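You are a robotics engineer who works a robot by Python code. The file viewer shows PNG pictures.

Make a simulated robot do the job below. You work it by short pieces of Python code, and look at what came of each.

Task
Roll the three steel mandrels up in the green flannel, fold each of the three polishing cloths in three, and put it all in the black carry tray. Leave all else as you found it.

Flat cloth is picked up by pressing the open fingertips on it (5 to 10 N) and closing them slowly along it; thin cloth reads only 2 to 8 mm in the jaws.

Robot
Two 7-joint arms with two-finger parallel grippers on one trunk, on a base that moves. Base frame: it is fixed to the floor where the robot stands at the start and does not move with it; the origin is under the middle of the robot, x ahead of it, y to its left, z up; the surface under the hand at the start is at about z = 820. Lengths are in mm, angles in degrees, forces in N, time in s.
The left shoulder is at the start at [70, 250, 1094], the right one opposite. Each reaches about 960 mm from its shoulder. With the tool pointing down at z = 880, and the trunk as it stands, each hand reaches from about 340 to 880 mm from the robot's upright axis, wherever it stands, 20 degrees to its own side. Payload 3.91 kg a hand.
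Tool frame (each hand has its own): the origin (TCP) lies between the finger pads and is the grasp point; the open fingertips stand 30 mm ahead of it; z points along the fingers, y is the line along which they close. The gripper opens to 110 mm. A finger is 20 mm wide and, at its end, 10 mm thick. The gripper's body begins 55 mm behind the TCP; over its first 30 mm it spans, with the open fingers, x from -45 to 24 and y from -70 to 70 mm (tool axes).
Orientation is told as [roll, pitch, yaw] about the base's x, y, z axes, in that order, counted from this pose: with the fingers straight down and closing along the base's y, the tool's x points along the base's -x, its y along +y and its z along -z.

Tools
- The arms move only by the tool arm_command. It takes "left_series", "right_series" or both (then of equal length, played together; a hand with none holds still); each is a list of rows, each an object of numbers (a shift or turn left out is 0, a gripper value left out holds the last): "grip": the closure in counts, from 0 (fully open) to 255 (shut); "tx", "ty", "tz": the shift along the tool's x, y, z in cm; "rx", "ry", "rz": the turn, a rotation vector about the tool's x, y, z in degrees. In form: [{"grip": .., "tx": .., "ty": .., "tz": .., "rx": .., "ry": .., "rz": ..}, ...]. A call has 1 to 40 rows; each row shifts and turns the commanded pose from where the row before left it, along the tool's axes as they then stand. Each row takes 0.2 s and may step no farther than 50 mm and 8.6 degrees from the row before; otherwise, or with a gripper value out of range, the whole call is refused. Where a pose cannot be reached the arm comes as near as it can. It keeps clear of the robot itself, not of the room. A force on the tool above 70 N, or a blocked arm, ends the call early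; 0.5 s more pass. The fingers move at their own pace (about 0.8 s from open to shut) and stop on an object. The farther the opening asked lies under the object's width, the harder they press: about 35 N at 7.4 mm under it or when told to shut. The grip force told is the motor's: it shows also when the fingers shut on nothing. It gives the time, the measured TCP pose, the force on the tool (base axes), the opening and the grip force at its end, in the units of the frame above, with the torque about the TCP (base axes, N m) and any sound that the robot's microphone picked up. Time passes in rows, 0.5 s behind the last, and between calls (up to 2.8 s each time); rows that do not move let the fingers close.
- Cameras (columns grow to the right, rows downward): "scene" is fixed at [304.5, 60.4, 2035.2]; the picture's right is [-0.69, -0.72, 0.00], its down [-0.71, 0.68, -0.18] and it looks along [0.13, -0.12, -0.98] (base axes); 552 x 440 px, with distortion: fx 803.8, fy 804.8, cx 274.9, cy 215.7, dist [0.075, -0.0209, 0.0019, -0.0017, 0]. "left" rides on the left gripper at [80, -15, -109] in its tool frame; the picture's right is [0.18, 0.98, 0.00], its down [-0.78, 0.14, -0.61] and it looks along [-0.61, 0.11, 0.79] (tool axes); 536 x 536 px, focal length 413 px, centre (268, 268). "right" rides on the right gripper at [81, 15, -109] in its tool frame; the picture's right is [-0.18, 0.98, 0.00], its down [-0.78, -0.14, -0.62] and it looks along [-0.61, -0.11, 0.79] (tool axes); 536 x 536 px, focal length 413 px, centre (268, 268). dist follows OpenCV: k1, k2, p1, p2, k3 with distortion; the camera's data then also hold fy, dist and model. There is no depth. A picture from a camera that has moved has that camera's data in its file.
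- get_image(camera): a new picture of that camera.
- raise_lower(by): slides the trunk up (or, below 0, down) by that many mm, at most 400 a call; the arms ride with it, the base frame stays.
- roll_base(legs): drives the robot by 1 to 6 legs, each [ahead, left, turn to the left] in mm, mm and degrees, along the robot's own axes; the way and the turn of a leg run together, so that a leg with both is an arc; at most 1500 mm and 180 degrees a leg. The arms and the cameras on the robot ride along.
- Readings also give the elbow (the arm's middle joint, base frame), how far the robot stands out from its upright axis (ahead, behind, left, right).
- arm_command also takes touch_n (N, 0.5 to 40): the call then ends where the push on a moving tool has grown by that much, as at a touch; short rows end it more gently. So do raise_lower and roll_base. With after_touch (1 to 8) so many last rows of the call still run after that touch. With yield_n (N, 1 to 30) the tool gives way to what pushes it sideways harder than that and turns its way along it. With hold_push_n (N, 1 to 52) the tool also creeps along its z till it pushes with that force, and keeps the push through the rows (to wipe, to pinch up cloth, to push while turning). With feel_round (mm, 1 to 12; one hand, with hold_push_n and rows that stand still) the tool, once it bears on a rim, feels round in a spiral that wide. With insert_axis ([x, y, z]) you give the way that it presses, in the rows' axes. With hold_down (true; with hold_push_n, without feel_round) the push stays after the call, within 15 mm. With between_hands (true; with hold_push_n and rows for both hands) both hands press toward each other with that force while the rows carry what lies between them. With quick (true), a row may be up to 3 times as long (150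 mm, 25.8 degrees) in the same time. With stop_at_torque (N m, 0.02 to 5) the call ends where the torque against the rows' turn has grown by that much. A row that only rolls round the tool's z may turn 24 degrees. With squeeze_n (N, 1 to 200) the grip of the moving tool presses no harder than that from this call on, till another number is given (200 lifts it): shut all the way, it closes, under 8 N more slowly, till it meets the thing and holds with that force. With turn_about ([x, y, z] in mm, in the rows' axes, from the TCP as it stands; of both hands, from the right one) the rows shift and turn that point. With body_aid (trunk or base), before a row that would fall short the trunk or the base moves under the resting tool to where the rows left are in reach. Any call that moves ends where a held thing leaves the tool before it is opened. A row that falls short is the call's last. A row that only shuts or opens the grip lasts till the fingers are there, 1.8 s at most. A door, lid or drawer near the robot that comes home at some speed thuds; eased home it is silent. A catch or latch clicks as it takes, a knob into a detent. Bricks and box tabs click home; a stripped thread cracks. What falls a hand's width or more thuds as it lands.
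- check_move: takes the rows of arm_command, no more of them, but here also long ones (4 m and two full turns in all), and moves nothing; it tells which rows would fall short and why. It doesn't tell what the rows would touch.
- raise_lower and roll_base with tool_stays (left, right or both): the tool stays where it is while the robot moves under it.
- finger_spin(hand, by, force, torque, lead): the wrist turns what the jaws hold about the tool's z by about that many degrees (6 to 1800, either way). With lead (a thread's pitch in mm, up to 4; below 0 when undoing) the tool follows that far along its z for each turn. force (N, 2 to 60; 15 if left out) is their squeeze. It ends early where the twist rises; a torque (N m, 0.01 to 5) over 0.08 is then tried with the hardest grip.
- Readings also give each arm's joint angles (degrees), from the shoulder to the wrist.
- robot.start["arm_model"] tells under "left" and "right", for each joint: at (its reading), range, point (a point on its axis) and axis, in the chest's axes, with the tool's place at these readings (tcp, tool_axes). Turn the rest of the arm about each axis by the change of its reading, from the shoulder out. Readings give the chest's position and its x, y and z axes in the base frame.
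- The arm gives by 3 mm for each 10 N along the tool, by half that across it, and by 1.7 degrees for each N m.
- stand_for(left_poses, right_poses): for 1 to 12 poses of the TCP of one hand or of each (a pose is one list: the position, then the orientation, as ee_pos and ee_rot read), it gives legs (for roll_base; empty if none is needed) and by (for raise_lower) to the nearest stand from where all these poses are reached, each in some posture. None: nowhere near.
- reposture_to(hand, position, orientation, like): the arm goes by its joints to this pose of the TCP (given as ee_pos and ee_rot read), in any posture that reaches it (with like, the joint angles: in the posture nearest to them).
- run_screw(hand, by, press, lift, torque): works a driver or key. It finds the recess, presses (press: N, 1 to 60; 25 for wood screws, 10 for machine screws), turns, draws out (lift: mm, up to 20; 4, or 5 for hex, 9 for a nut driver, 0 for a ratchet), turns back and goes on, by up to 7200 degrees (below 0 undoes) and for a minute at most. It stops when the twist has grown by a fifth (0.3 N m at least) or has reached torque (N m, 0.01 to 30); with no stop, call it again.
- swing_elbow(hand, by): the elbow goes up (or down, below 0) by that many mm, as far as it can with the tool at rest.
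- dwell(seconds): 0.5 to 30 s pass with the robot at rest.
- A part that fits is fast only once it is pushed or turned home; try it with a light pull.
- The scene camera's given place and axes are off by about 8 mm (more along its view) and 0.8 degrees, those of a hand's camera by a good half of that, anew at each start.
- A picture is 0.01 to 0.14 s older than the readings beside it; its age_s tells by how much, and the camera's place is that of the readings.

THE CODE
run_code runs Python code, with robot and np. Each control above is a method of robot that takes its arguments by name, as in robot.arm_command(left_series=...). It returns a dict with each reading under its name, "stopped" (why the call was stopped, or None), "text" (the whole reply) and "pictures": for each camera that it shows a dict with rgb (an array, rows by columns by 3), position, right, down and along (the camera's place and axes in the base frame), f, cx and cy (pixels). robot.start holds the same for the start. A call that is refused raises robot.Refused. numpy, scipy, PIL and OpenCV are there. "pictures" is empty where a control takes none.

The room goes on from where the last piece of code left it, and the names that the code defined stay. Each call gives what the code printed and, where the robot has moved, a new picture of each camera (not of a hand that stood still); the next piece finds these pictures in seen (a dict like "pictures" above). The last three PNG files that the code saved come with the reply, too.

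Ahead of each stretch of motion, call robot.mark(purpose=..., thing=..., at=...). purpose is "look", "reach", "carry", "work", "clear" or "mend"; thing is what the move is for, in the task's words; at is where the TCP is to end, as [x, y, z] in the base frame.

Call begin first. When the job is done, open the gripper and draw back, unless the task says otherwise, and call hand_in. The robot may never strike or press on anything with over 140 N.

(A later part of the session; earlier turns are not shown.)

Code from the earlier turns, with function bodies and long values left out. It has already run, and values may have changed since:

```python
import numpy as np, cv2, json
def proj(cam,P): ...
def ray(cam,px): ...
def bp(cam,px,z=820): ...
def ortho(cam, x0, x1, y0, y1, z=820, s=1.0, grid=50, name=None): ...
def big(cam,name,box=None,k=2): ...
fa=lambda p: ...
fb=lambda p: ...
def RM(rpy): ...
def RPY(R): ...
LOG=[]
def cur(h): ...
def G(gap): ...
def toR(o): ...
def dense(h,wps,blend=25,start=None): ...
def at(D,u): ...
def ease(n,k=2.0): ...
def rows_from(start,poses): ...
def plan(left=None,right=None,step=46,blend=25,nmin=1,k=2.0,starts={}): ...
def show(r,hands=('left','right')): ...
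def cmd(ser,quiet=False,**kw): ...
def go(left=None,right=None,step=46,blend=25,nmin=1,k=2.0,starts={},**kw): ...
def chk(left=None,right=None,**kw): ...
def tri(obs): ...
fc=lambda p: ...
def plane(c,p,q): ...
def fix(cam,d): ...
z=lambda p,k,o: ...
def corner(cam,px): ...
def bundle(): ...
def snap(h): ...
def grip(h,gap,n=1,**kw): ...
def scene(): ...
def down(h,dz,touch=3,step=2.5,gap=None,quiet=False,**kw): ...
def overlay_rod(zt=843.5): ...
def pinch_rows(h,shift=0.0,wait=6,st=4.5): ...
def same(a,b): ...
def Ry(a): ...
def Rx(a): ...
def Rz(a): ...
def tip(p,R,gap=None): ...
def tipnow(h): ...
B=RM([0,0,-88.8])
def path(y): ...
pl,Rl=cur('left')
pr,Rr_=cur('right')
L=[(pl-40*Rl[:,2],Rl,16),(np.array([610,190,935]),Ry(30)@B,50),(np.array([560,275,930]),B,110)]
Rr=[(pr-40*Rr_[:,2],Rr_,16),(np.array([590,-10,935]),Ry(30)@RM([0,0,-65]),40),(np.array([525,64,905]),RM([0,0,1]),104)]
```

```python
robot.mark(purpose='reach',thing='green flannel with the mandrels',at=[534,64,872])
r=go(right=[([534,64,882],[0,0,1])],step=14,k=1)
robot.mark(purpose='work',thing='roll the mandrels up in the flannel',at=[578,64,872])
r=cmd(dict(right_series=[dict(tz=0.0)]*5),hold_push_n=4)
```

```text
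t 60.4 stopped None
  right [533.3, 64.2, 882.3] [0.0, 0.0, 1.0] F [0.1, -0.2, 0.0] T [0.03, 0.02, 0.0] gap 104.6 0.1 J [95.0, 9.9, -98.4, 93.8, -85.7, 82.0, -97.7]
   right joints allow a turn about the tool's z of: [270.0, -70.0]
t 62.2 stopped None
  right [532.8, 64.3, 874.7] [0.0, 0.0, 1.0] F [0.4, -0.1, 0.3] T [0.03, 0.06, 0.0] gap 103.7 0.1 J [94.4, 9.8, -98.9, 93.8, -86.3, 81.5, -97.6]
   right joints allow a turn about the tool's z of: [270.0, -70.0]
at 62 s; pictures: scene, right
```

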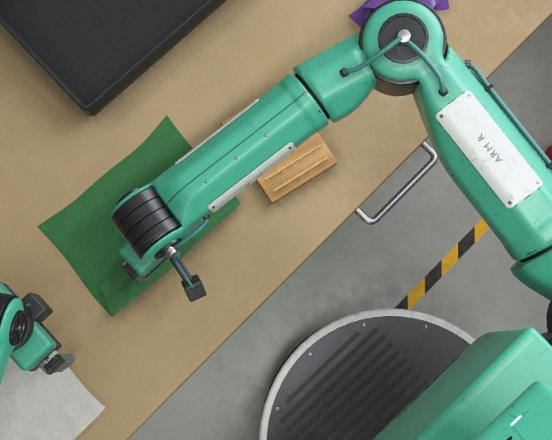

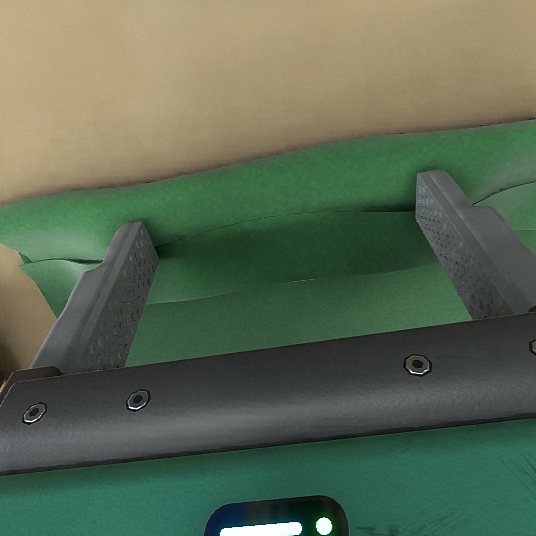

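```python
r=cmd(dict(right_series=[dict(tz=0.0)]*4+[dict(tx=-0.3)]+[dict(tx=-0.5)]*7+[dict(tx=-0.3)]),hold_push_n=4)
ortho(snap('right'),500,660,-80,200,z=838,s=4,grid=20,name='a.png')
big(snap('left'),'b.png',(170,220,370,350),5)
ortho(scene(),480,720,-110,240,z=831,s=3,grid=20,name='c.png')
```

```text
t 65.0 stopped stopped in row 12 (right hand): the force on the tool passed its limit at 115 N (the readings are from after the stop); the commanded pose is now the measured one
  right [561.9, 65.3, 873.6] [0.0, 0.1, 1.0] F [0.2, 0.0, -0.3] T [0.01, 0.03, 0.0] gap 103.7 0.1 J [93.9, 8.9, -98.7, 88.4, -86.0, 82.0, -102.1]
   right joints allow a turn about the tool's z of: [300.0, -70.0] | stops so far: 1, the hardest at 115 N | stopped in row 12 (right hand): the force on the tool passed its limit at 115 N (the readings are from after the stop); the commanded pose is now the measured one
at 66 s; hardest force stop 115 N; pictures: scene, right, a.png, b.png, c.png
```

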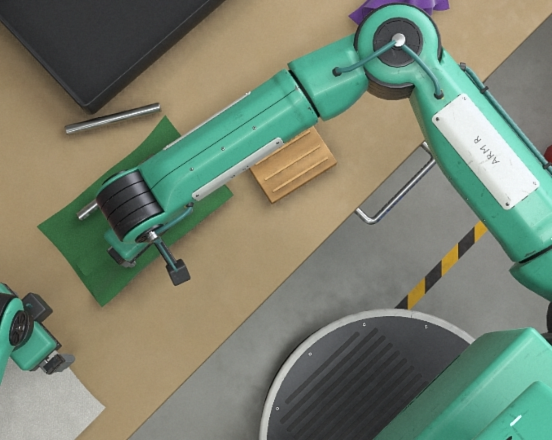

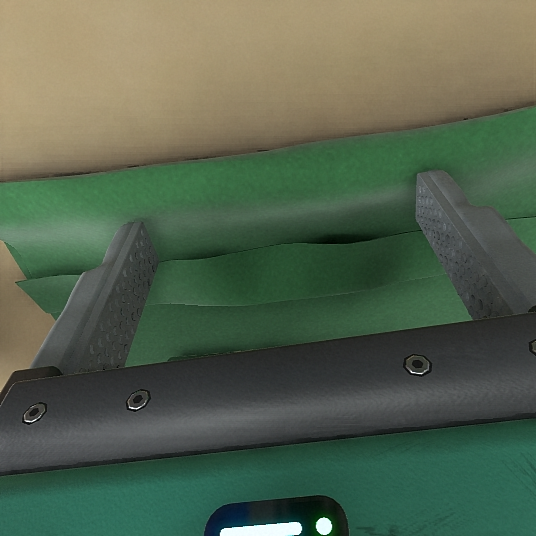

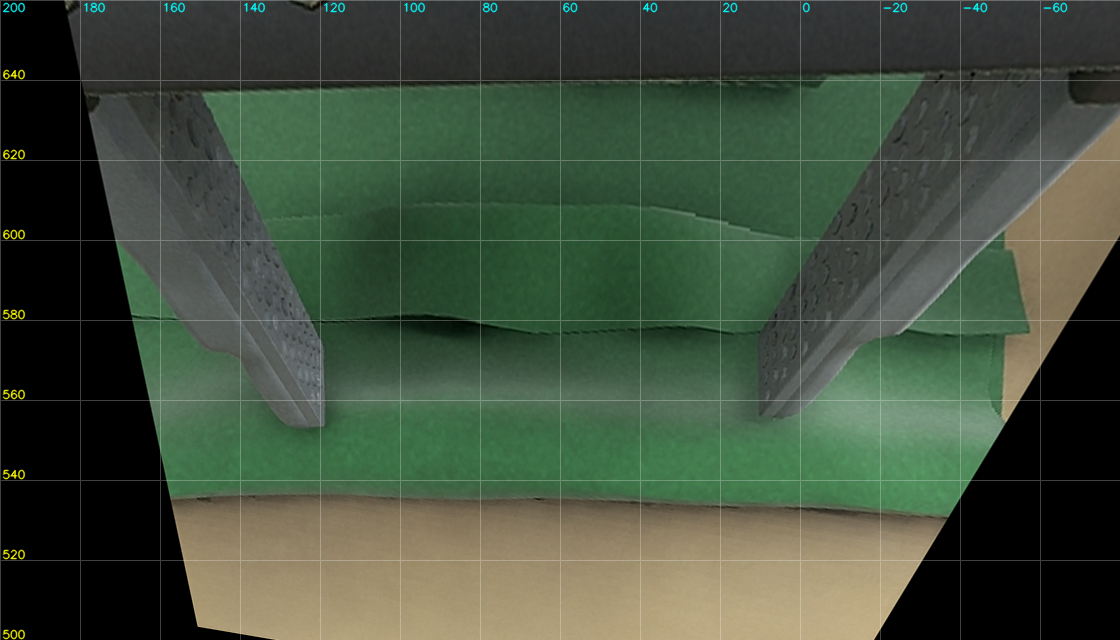

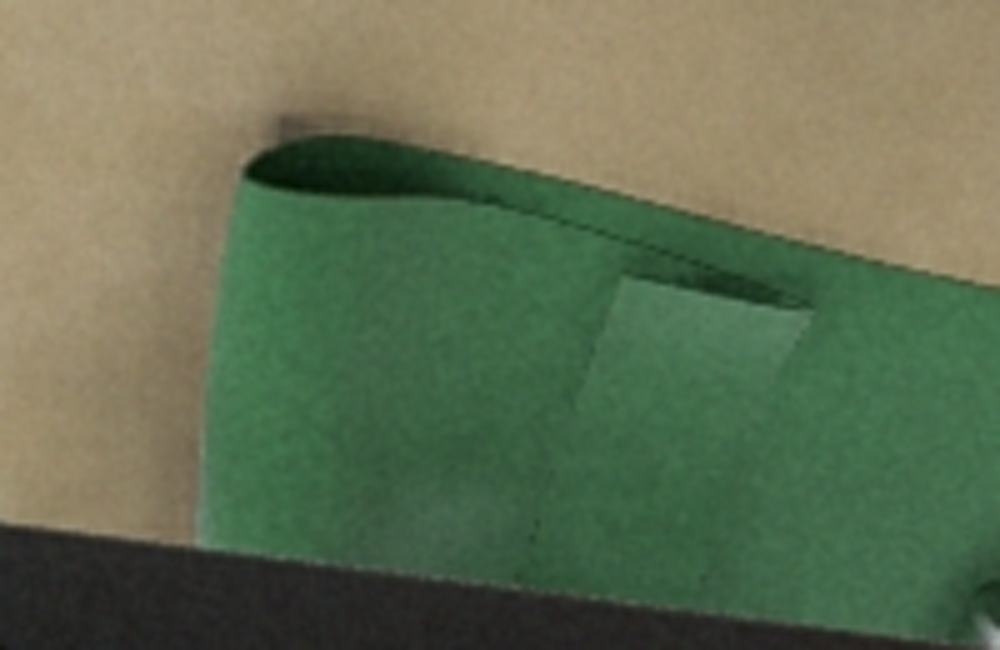

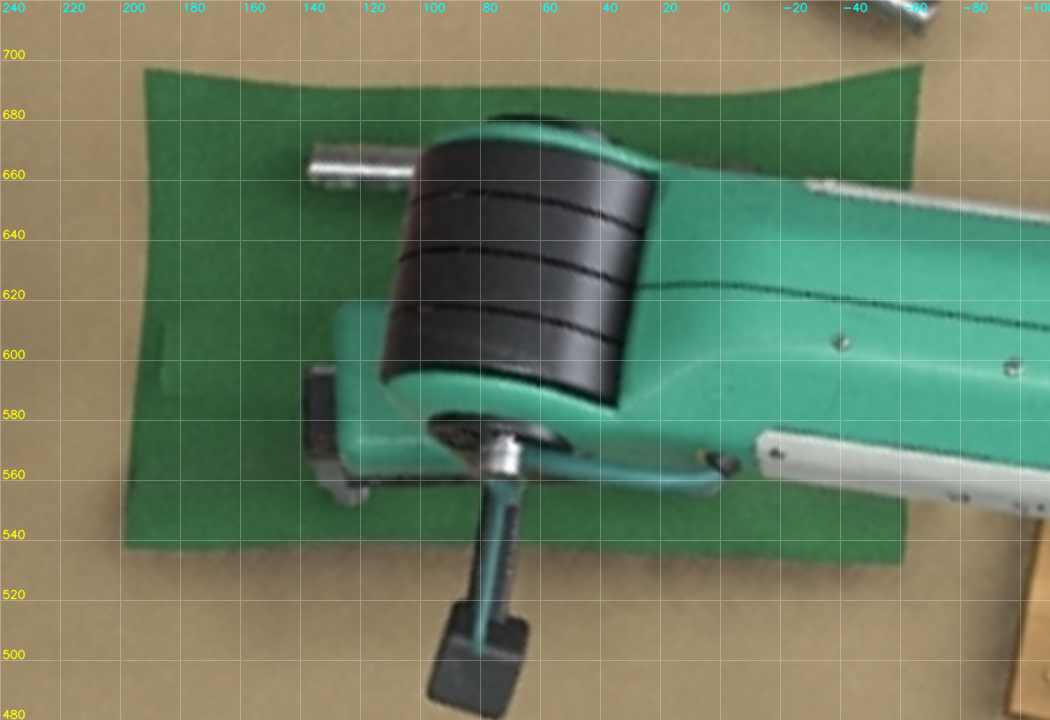

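```python
print(LOG[-1]['text'])
c=scene()
ortho(c,480,900,-200,260,z=829,s=2.4,grid=20,name='c.png')
big(c,'a.png',(0,40,280,330),3)
```

```text
time: 65.0
left_ee_pos: [559.8, 275.2, 930.3]
left_ee_rot: [-0.4, -0.1, -88.8]
left_ft_force: [-0.1, -0.3, 0.2]
left_torque: [0.05, 0.01, -0.01]
left_finger_gap: 109.9
left_finger_force: 0.0
left_joint angles: [111.7, 51.5, -113.4, 107.5, 101.2, -80.4, -36.5]
left_elbow: [318.0, 551.9, 1182.1]
right_ee_pos: [561.9, 65.3, 873.6]
right_ee_rot: [0.0, 0.1, 1.0]
right_ft_force: [0.2, 0.0, -0.3]
right_torque: [0.01, 0.03, 0.0]
right_finger_gap: 103.7
right_finger_force: 0.1
right_joint angles: [93.9, 8.9, -98.7, 88.4, -86.0, 82.0, -102.1]
right_elbow: [467.8, -292.0, 1116.1]
right joints allow a turn about the tool's z of: [300.0, -70.0]
trunk travel left (down, up): [-527.0, 413.0]
robot x, y, heading: [2.1, 4.1, -0.0]
stands out: [630.0, 290.0, 630.0, 360.0]
chest position: [4.6, 1.5, 1091.6]
chest axes: [[1.0, 0.0, -0.0041], [0.0, 1.0, -0.0013], [0.0041, 0.0013, 1.0]]
stops so far: 1, the hardest at 115 N
stopped in row 12 (right hand): the force on the tool passed its limit at 115 N (the readings are from after the stop); the commanded pose is now the measured one
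at 66 s; pictures: c.png, a.png
```

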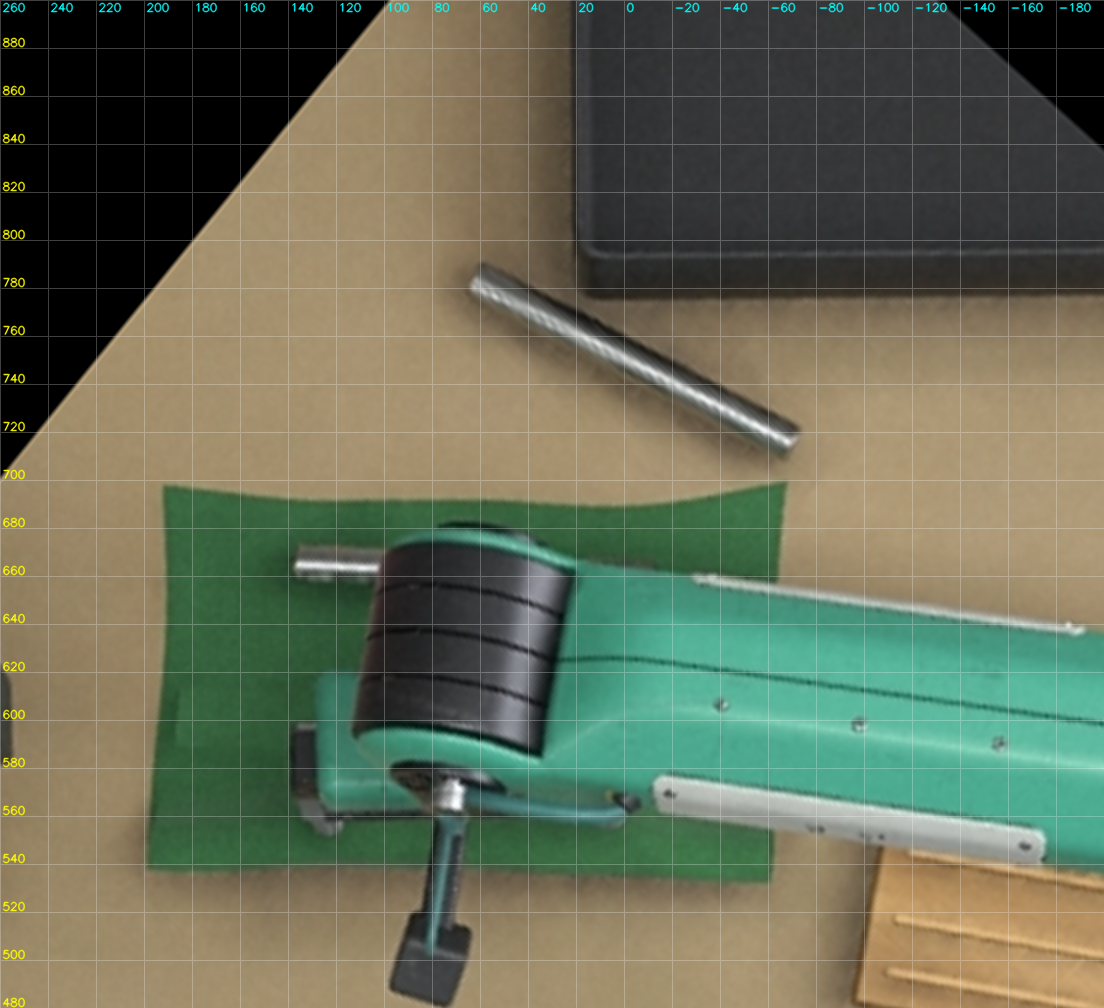

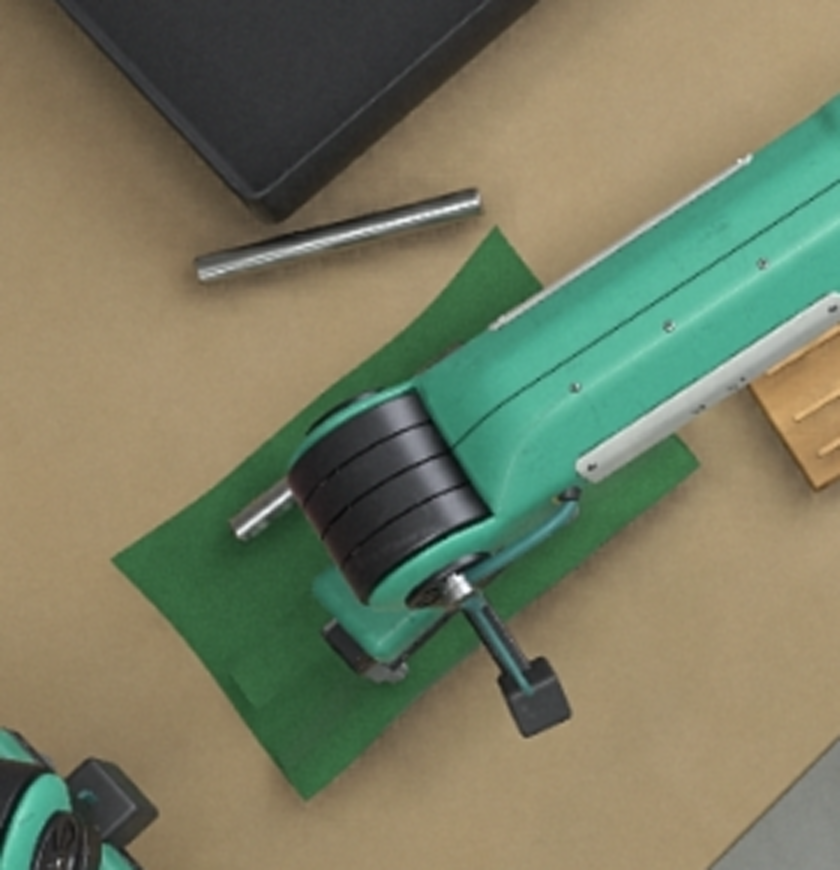

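```python
cA=snap('right')
robot.mark(purpose='mend',thing='flap of the green flannel',at=[598,62,885])
r=go(right=[([566,65,900],[0,0,-8],100),([598,62,900],[0,0,-80],42),([598,62,885],[0,0,-89],38)],step=46,blend=15)
cB=snap('right')
ortho(cB,510,700,-40,150,z=825,s=5,grid=20,name='a.png')
ortho(cA,510,660,-70,170,z=825,s=4,grid=20,name='b.png')
ortho(scene(),480,820,-110,240,z=825,s=3,grid=20,name='c.png')
```

```text
t 68.6 stopped None
  right [597.7, 61.8, 885.5] [0.1, -0.1, -89.0] F [0.2, 0.0, 0.0] T [0.01, 0.03, 0.0] gap 39.7 0.0 J [96.3, 7.6, -100.6, 81.9, -82.7, 81.2, -17.8]
   right joints allow a turn about the tool's z of: [190.0, -150.0] | stops so far: 1, the hardest at 115 N
at 69 s; pictures: scene, right, a.png, b.png, c.png
```

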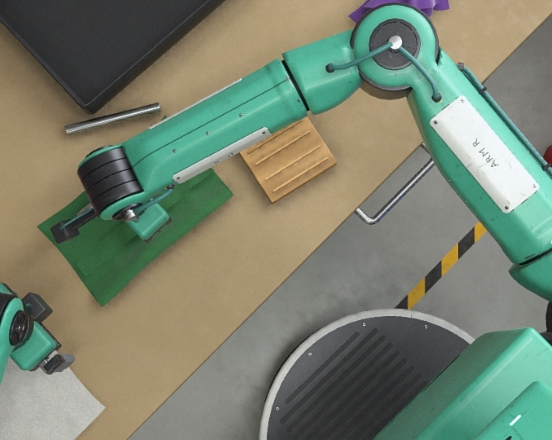

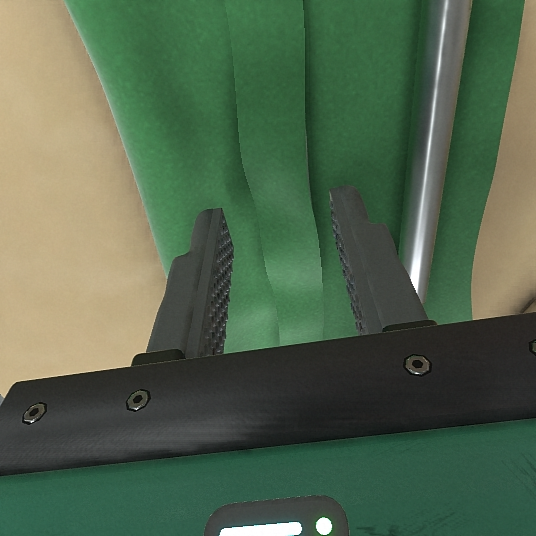

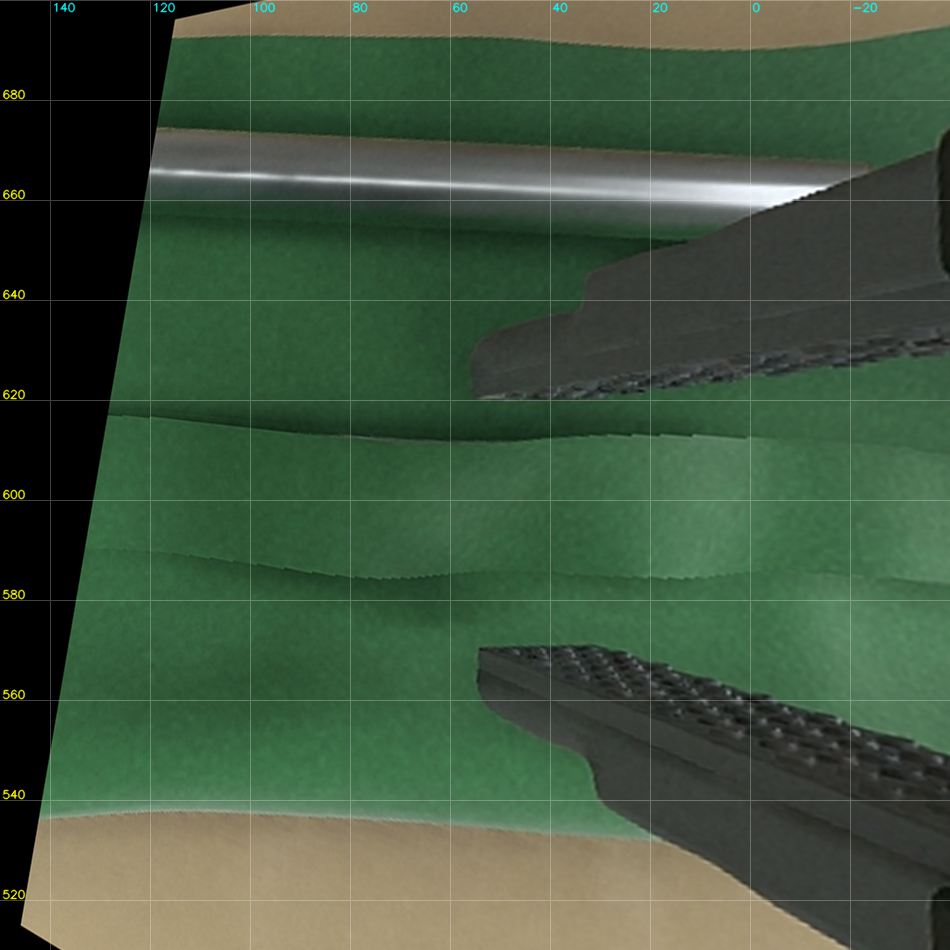

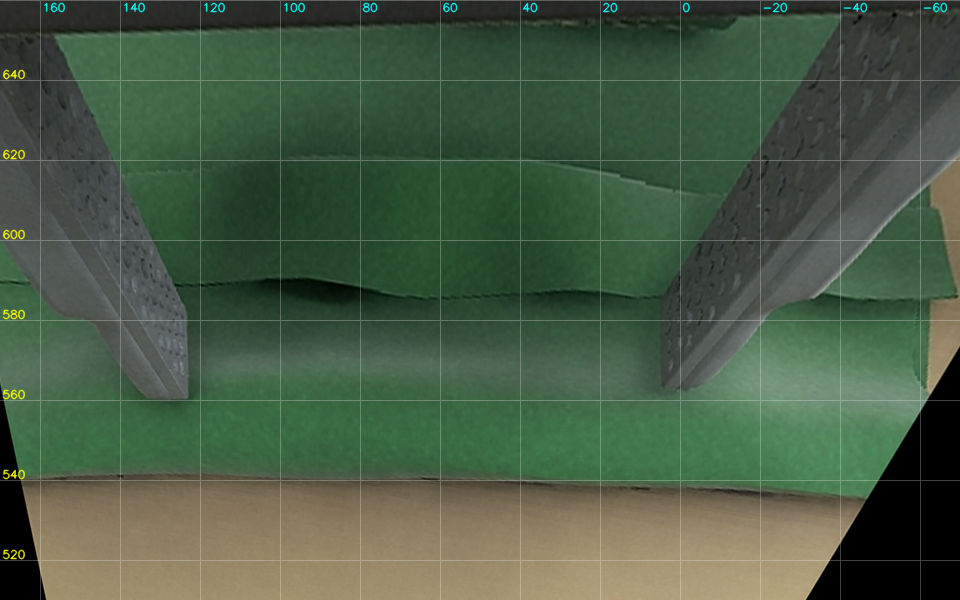

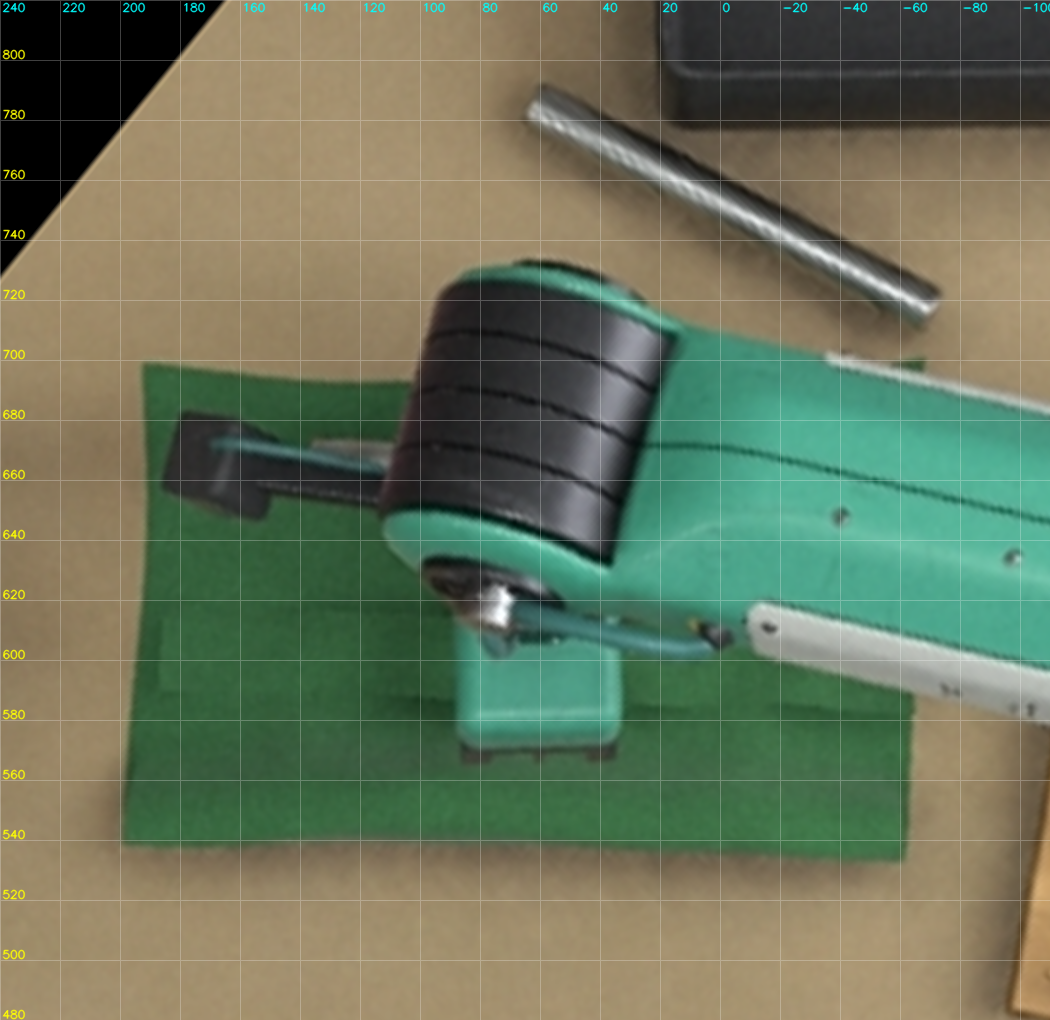

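```python
robot.mark(purpose='mend',thing='flap of the green flannel',at=[584,62,855])
r=go(right=[([601.5,62,866],[0,0,-89])],step=10,k=1)
r=down('right',14,touch=2.5,step=2.5)
ortho(snap('right'),510,700,-40,150,z=825,s=4,grid=20,name='a.png')
```

```text
t 69.4 stopped None
  right [601.6, 61.9, 865.9] [0.1, -0.1, -88.9] F [0.1, 0.0, 0.2] T [0.0, 0.02, 0.0] gap 39.7 0.0 J [94.8, 7.3, -101.5, 80.8, -83.9, 80.0, -18.5]
   right joints allow a turn about the tool's z of: [190.0, -150.0] | stops so far: 1, the hardest at 115 N
t 71.2 stopped stopped in row 6 (right hand): the force on the tool changed by as much as was asked; the commanded pose now lies on the row's line, as far along as the tool got
  right [601.8, 62.5, 855.6] [0.0, -0.2, -88.8] F [0.2, 0.2, -0.2] T [-0.04, 0.02, 0.0] gap 36.8 0.1 J [93.9, 7.0, -101.9, 80.4, -84.5, 79.4, -18.6]
   right joints allow a turn about the tool's z of: [190.0, -150.0] | stops so far: 1, the hardest at 115 N | stopped in row 6 (right hand): the force on the tool changed by as much as was asked; the commanded pose now lies on the row's line, as far along as the tool got
at 71 s; pictures: scene, right, a.png
```

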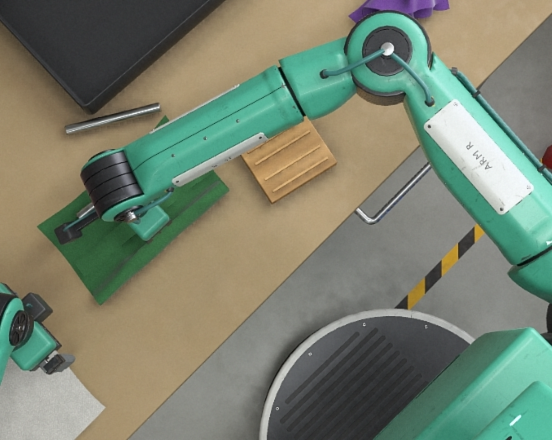

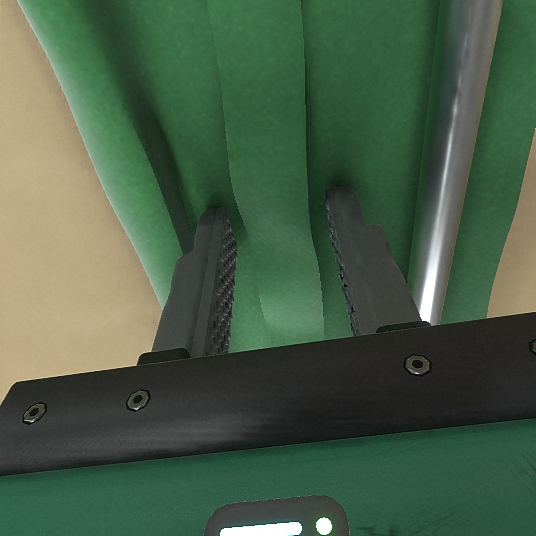

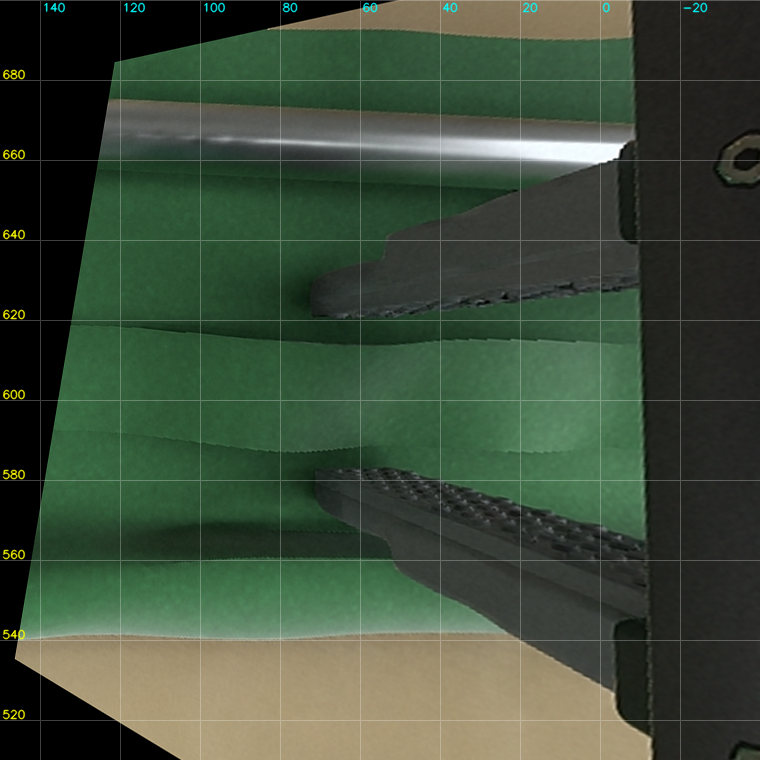

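```python
rows=[dict(tz=0.04)]+pinch_rows('right',-1,wait=0,st=4)
r=cmd(dict(right_series=rows))
ortho(snap('right'),510,700,-40,150,z=825,s=4,grid=20,name='a.png')
```

```text
t 73.6 stopped None
  right [586.5, 61.9, 858.8] [0.5, 0.3, -88.9] F [3.2, -0.3, 6.4] T [0.08, 0.01, -0.02] gap 6.5 15.6 J [94.4, 8.1, -101.8, 84.2, -85.1, 78.8, -15.8]
   right joints allow a turn about the tool's z of: [190.0, -150.0] | stops so far: 1, the hardest at 115 N
at 74 s; pictures: scene, right, a.png
```

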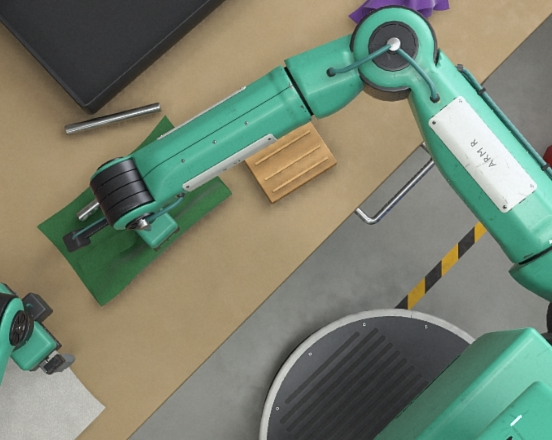

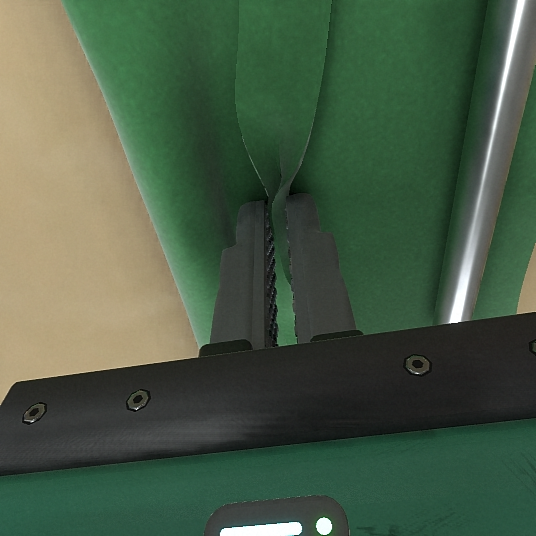

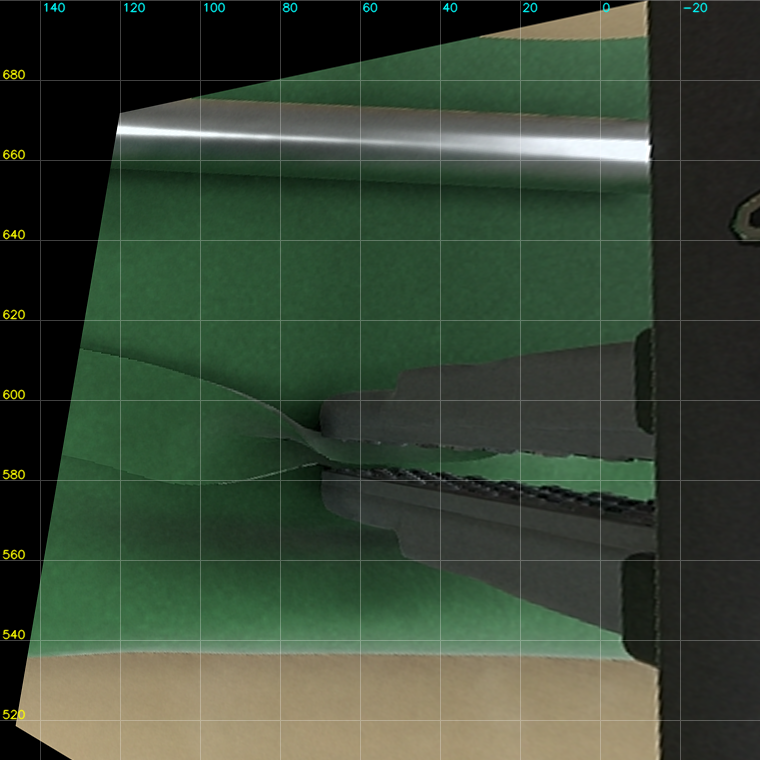

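```python
robot.mark(purpose='mend',thing='flap of the green flannel',at=[590,62,882])
r=go(right=[([590,62,884],[0,0,-89])],step=6,k=1)
ortho(scene(),480,820,-110,240,z=825,s=3,grid=20,name='c.png')
```

```text
t 75.0 stopped None
  right [588.9, 62.2, 880.7] [0.0, -0.1, -88.9] F [0.2, 0.1, -0.1] T [-0.01, 0.03, -0.01] gap 1.9 35.2 J [95.9, 8.0, -100.6, 83.6, -83.3, 81.0, -16.5]
   right joints allow a turn about the tool's z of: [190.0, -150.0] | stops so far: 1, the hardest at 115 N
at 75 s; pictures: scene, right, c.png
```

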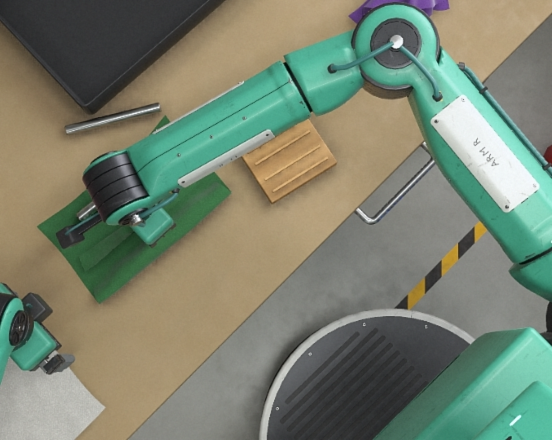

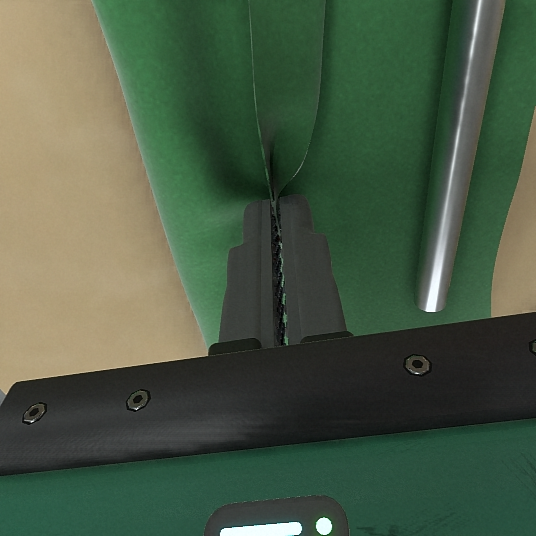

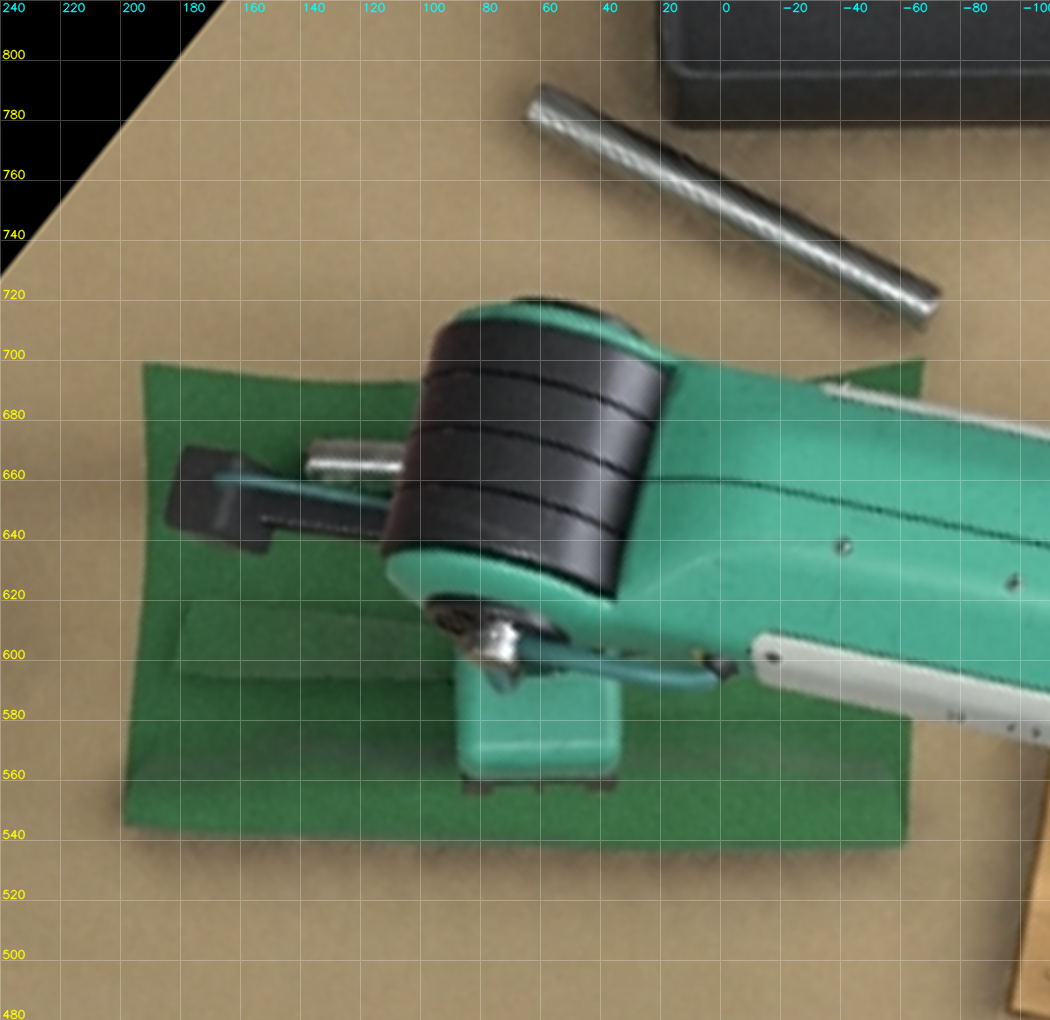

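```python
robot.mark(purpose='mend',thing='flap of the green flannel',at=[648,62,883])
r=go(right=[([648,62,883],[0,0,-89])],step=9,k=2)
ortho(scene(),480,820,-110,240,z=830,s=3,grid=20,name='c.png')
```

```text
t 77.3 stopped None
  right [648.1, 60.8, 881.9] [-0.2, -0.1, -89.0] F [0.2, 0.2, -0.3] T [-0.02, 0.03, 0.0] gap 1.9 35.1 J [94.6, 4.8, -100.0, 70.3, -82.4, 82.6, -26.3]
   right joints allow a turn about the tool's z of: [200.0, -140.0] | stops so far: 1, the hardest at 115 N
at 78 s; pictures: scene, right, c.png
```

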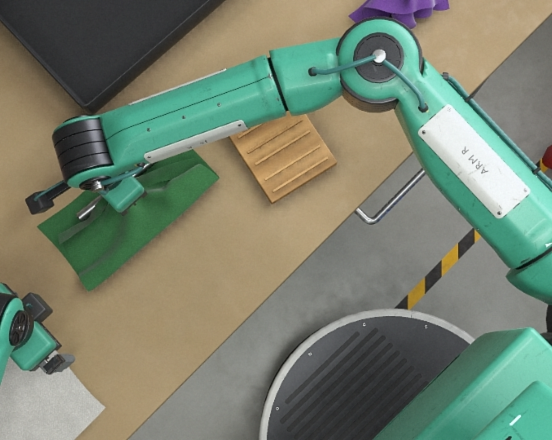

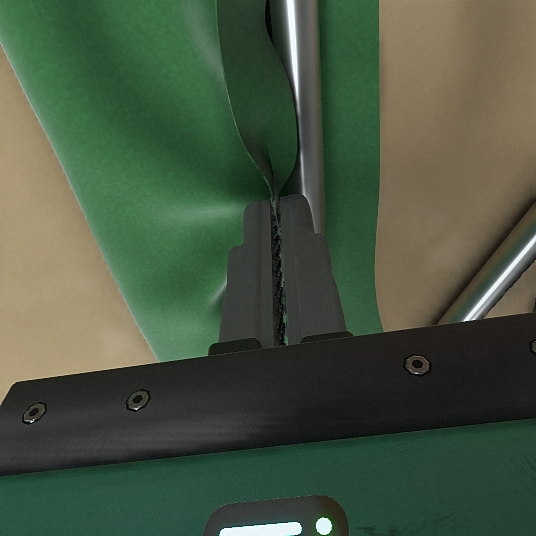

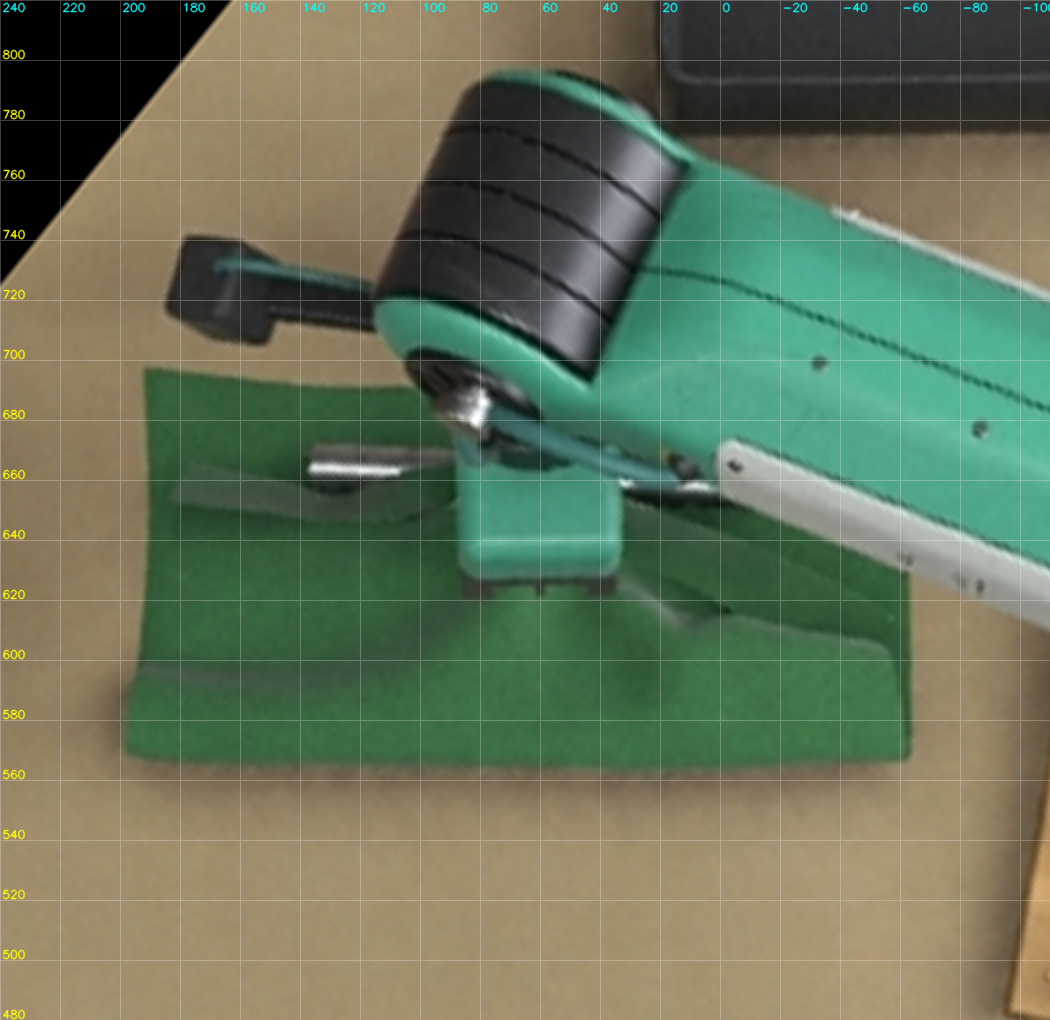

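```python
ZT=823.5
B=RM([0,0,-89])
W=[tip([626,61,ZT+63],B),tip([585,62,ZT+88],B),tip([545,62,ZT+89],B),tip([503,62,ZT+66],B),tip([478,62,ZT+26],B)]
robot.mark(purpose='mend',thing='flap of the green flannel',at=list(W[-1][0]))
r=go(right=W,step=22,blend=14)
ortho(scene(),380,820,-110,240,z=825,s=2.5,grid=20,name='c.png')
```

```text
t 80.7 stopped None
  right [478.3, 63.2, 880.0] [-0.3, 0.1, -89.0] F [0.2, 0.5, -0.1] T [-0.06, 0.03, 0.0] gap 1.9 34.9 J [97.5, 10.4, -100.8, 103.0, -84.7, 79.1, 0.4]
   right joints allow a turn about the tool's z of: [170.0, -170.0] | stops so far: 1, the hardest at 115 N
at 81 s; pictures: scene, right, c.png
```

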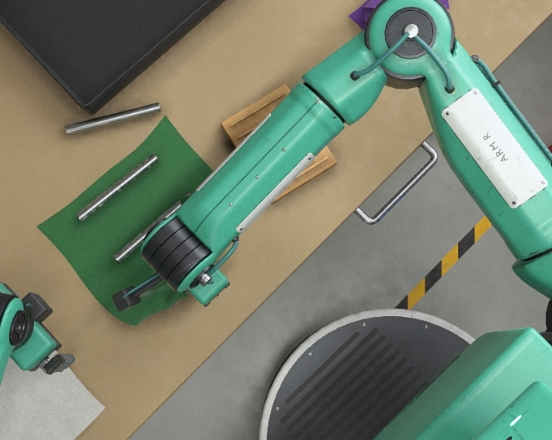

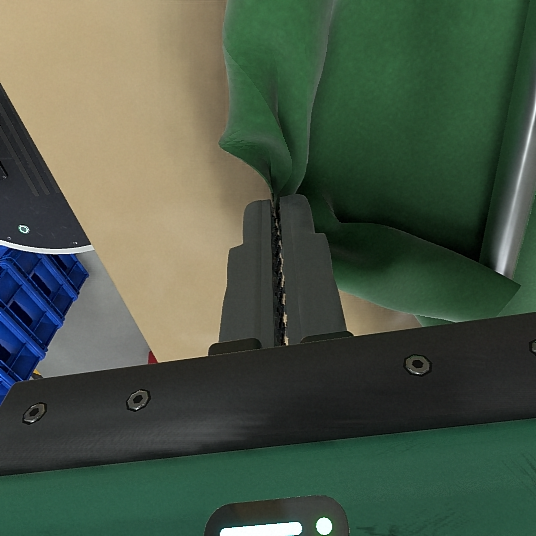

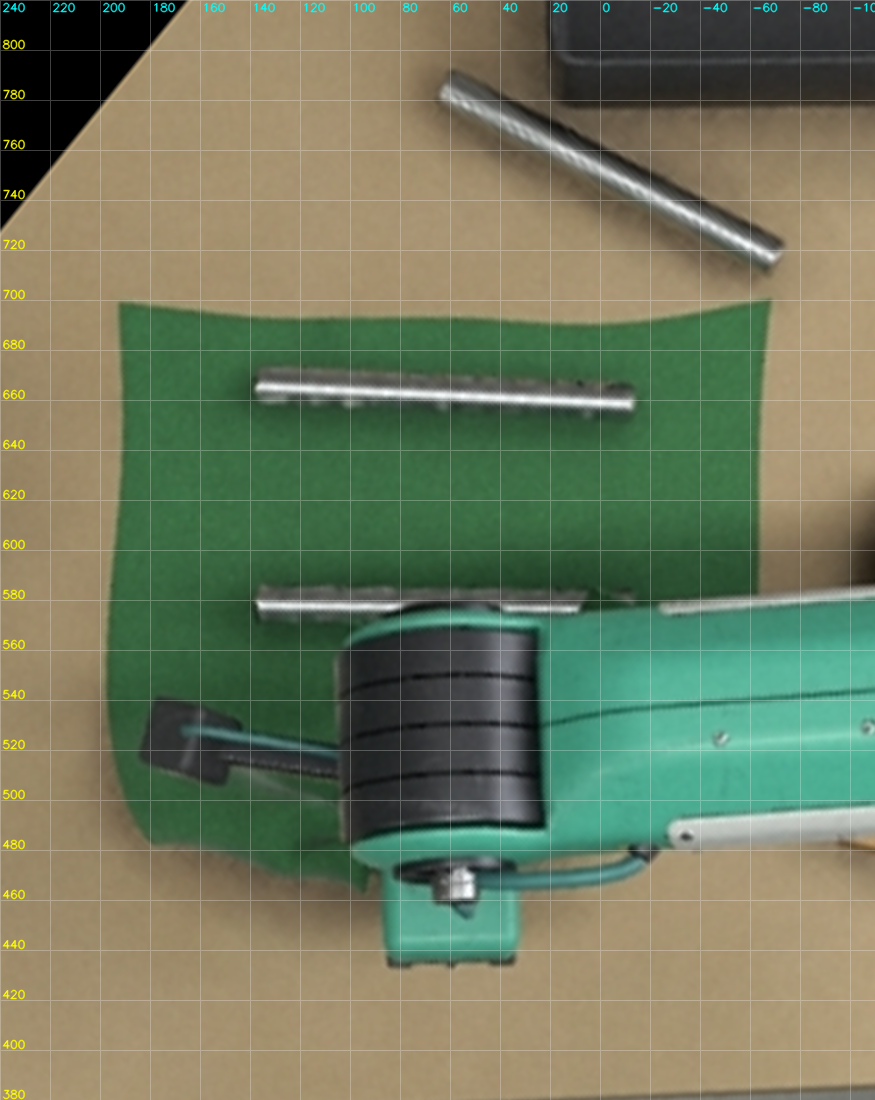

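```python
ortho(snap('right'),400,620,-70,150,z=830,s=4.5,grid=20,name='a.png')
big(snap('left'),'b.png',(100,200,420,370),3)
big(scene(),'c.png',(80,190,260,350),6)
```

```text
at 81 s; pictures: a.png, b.png, c.png
```

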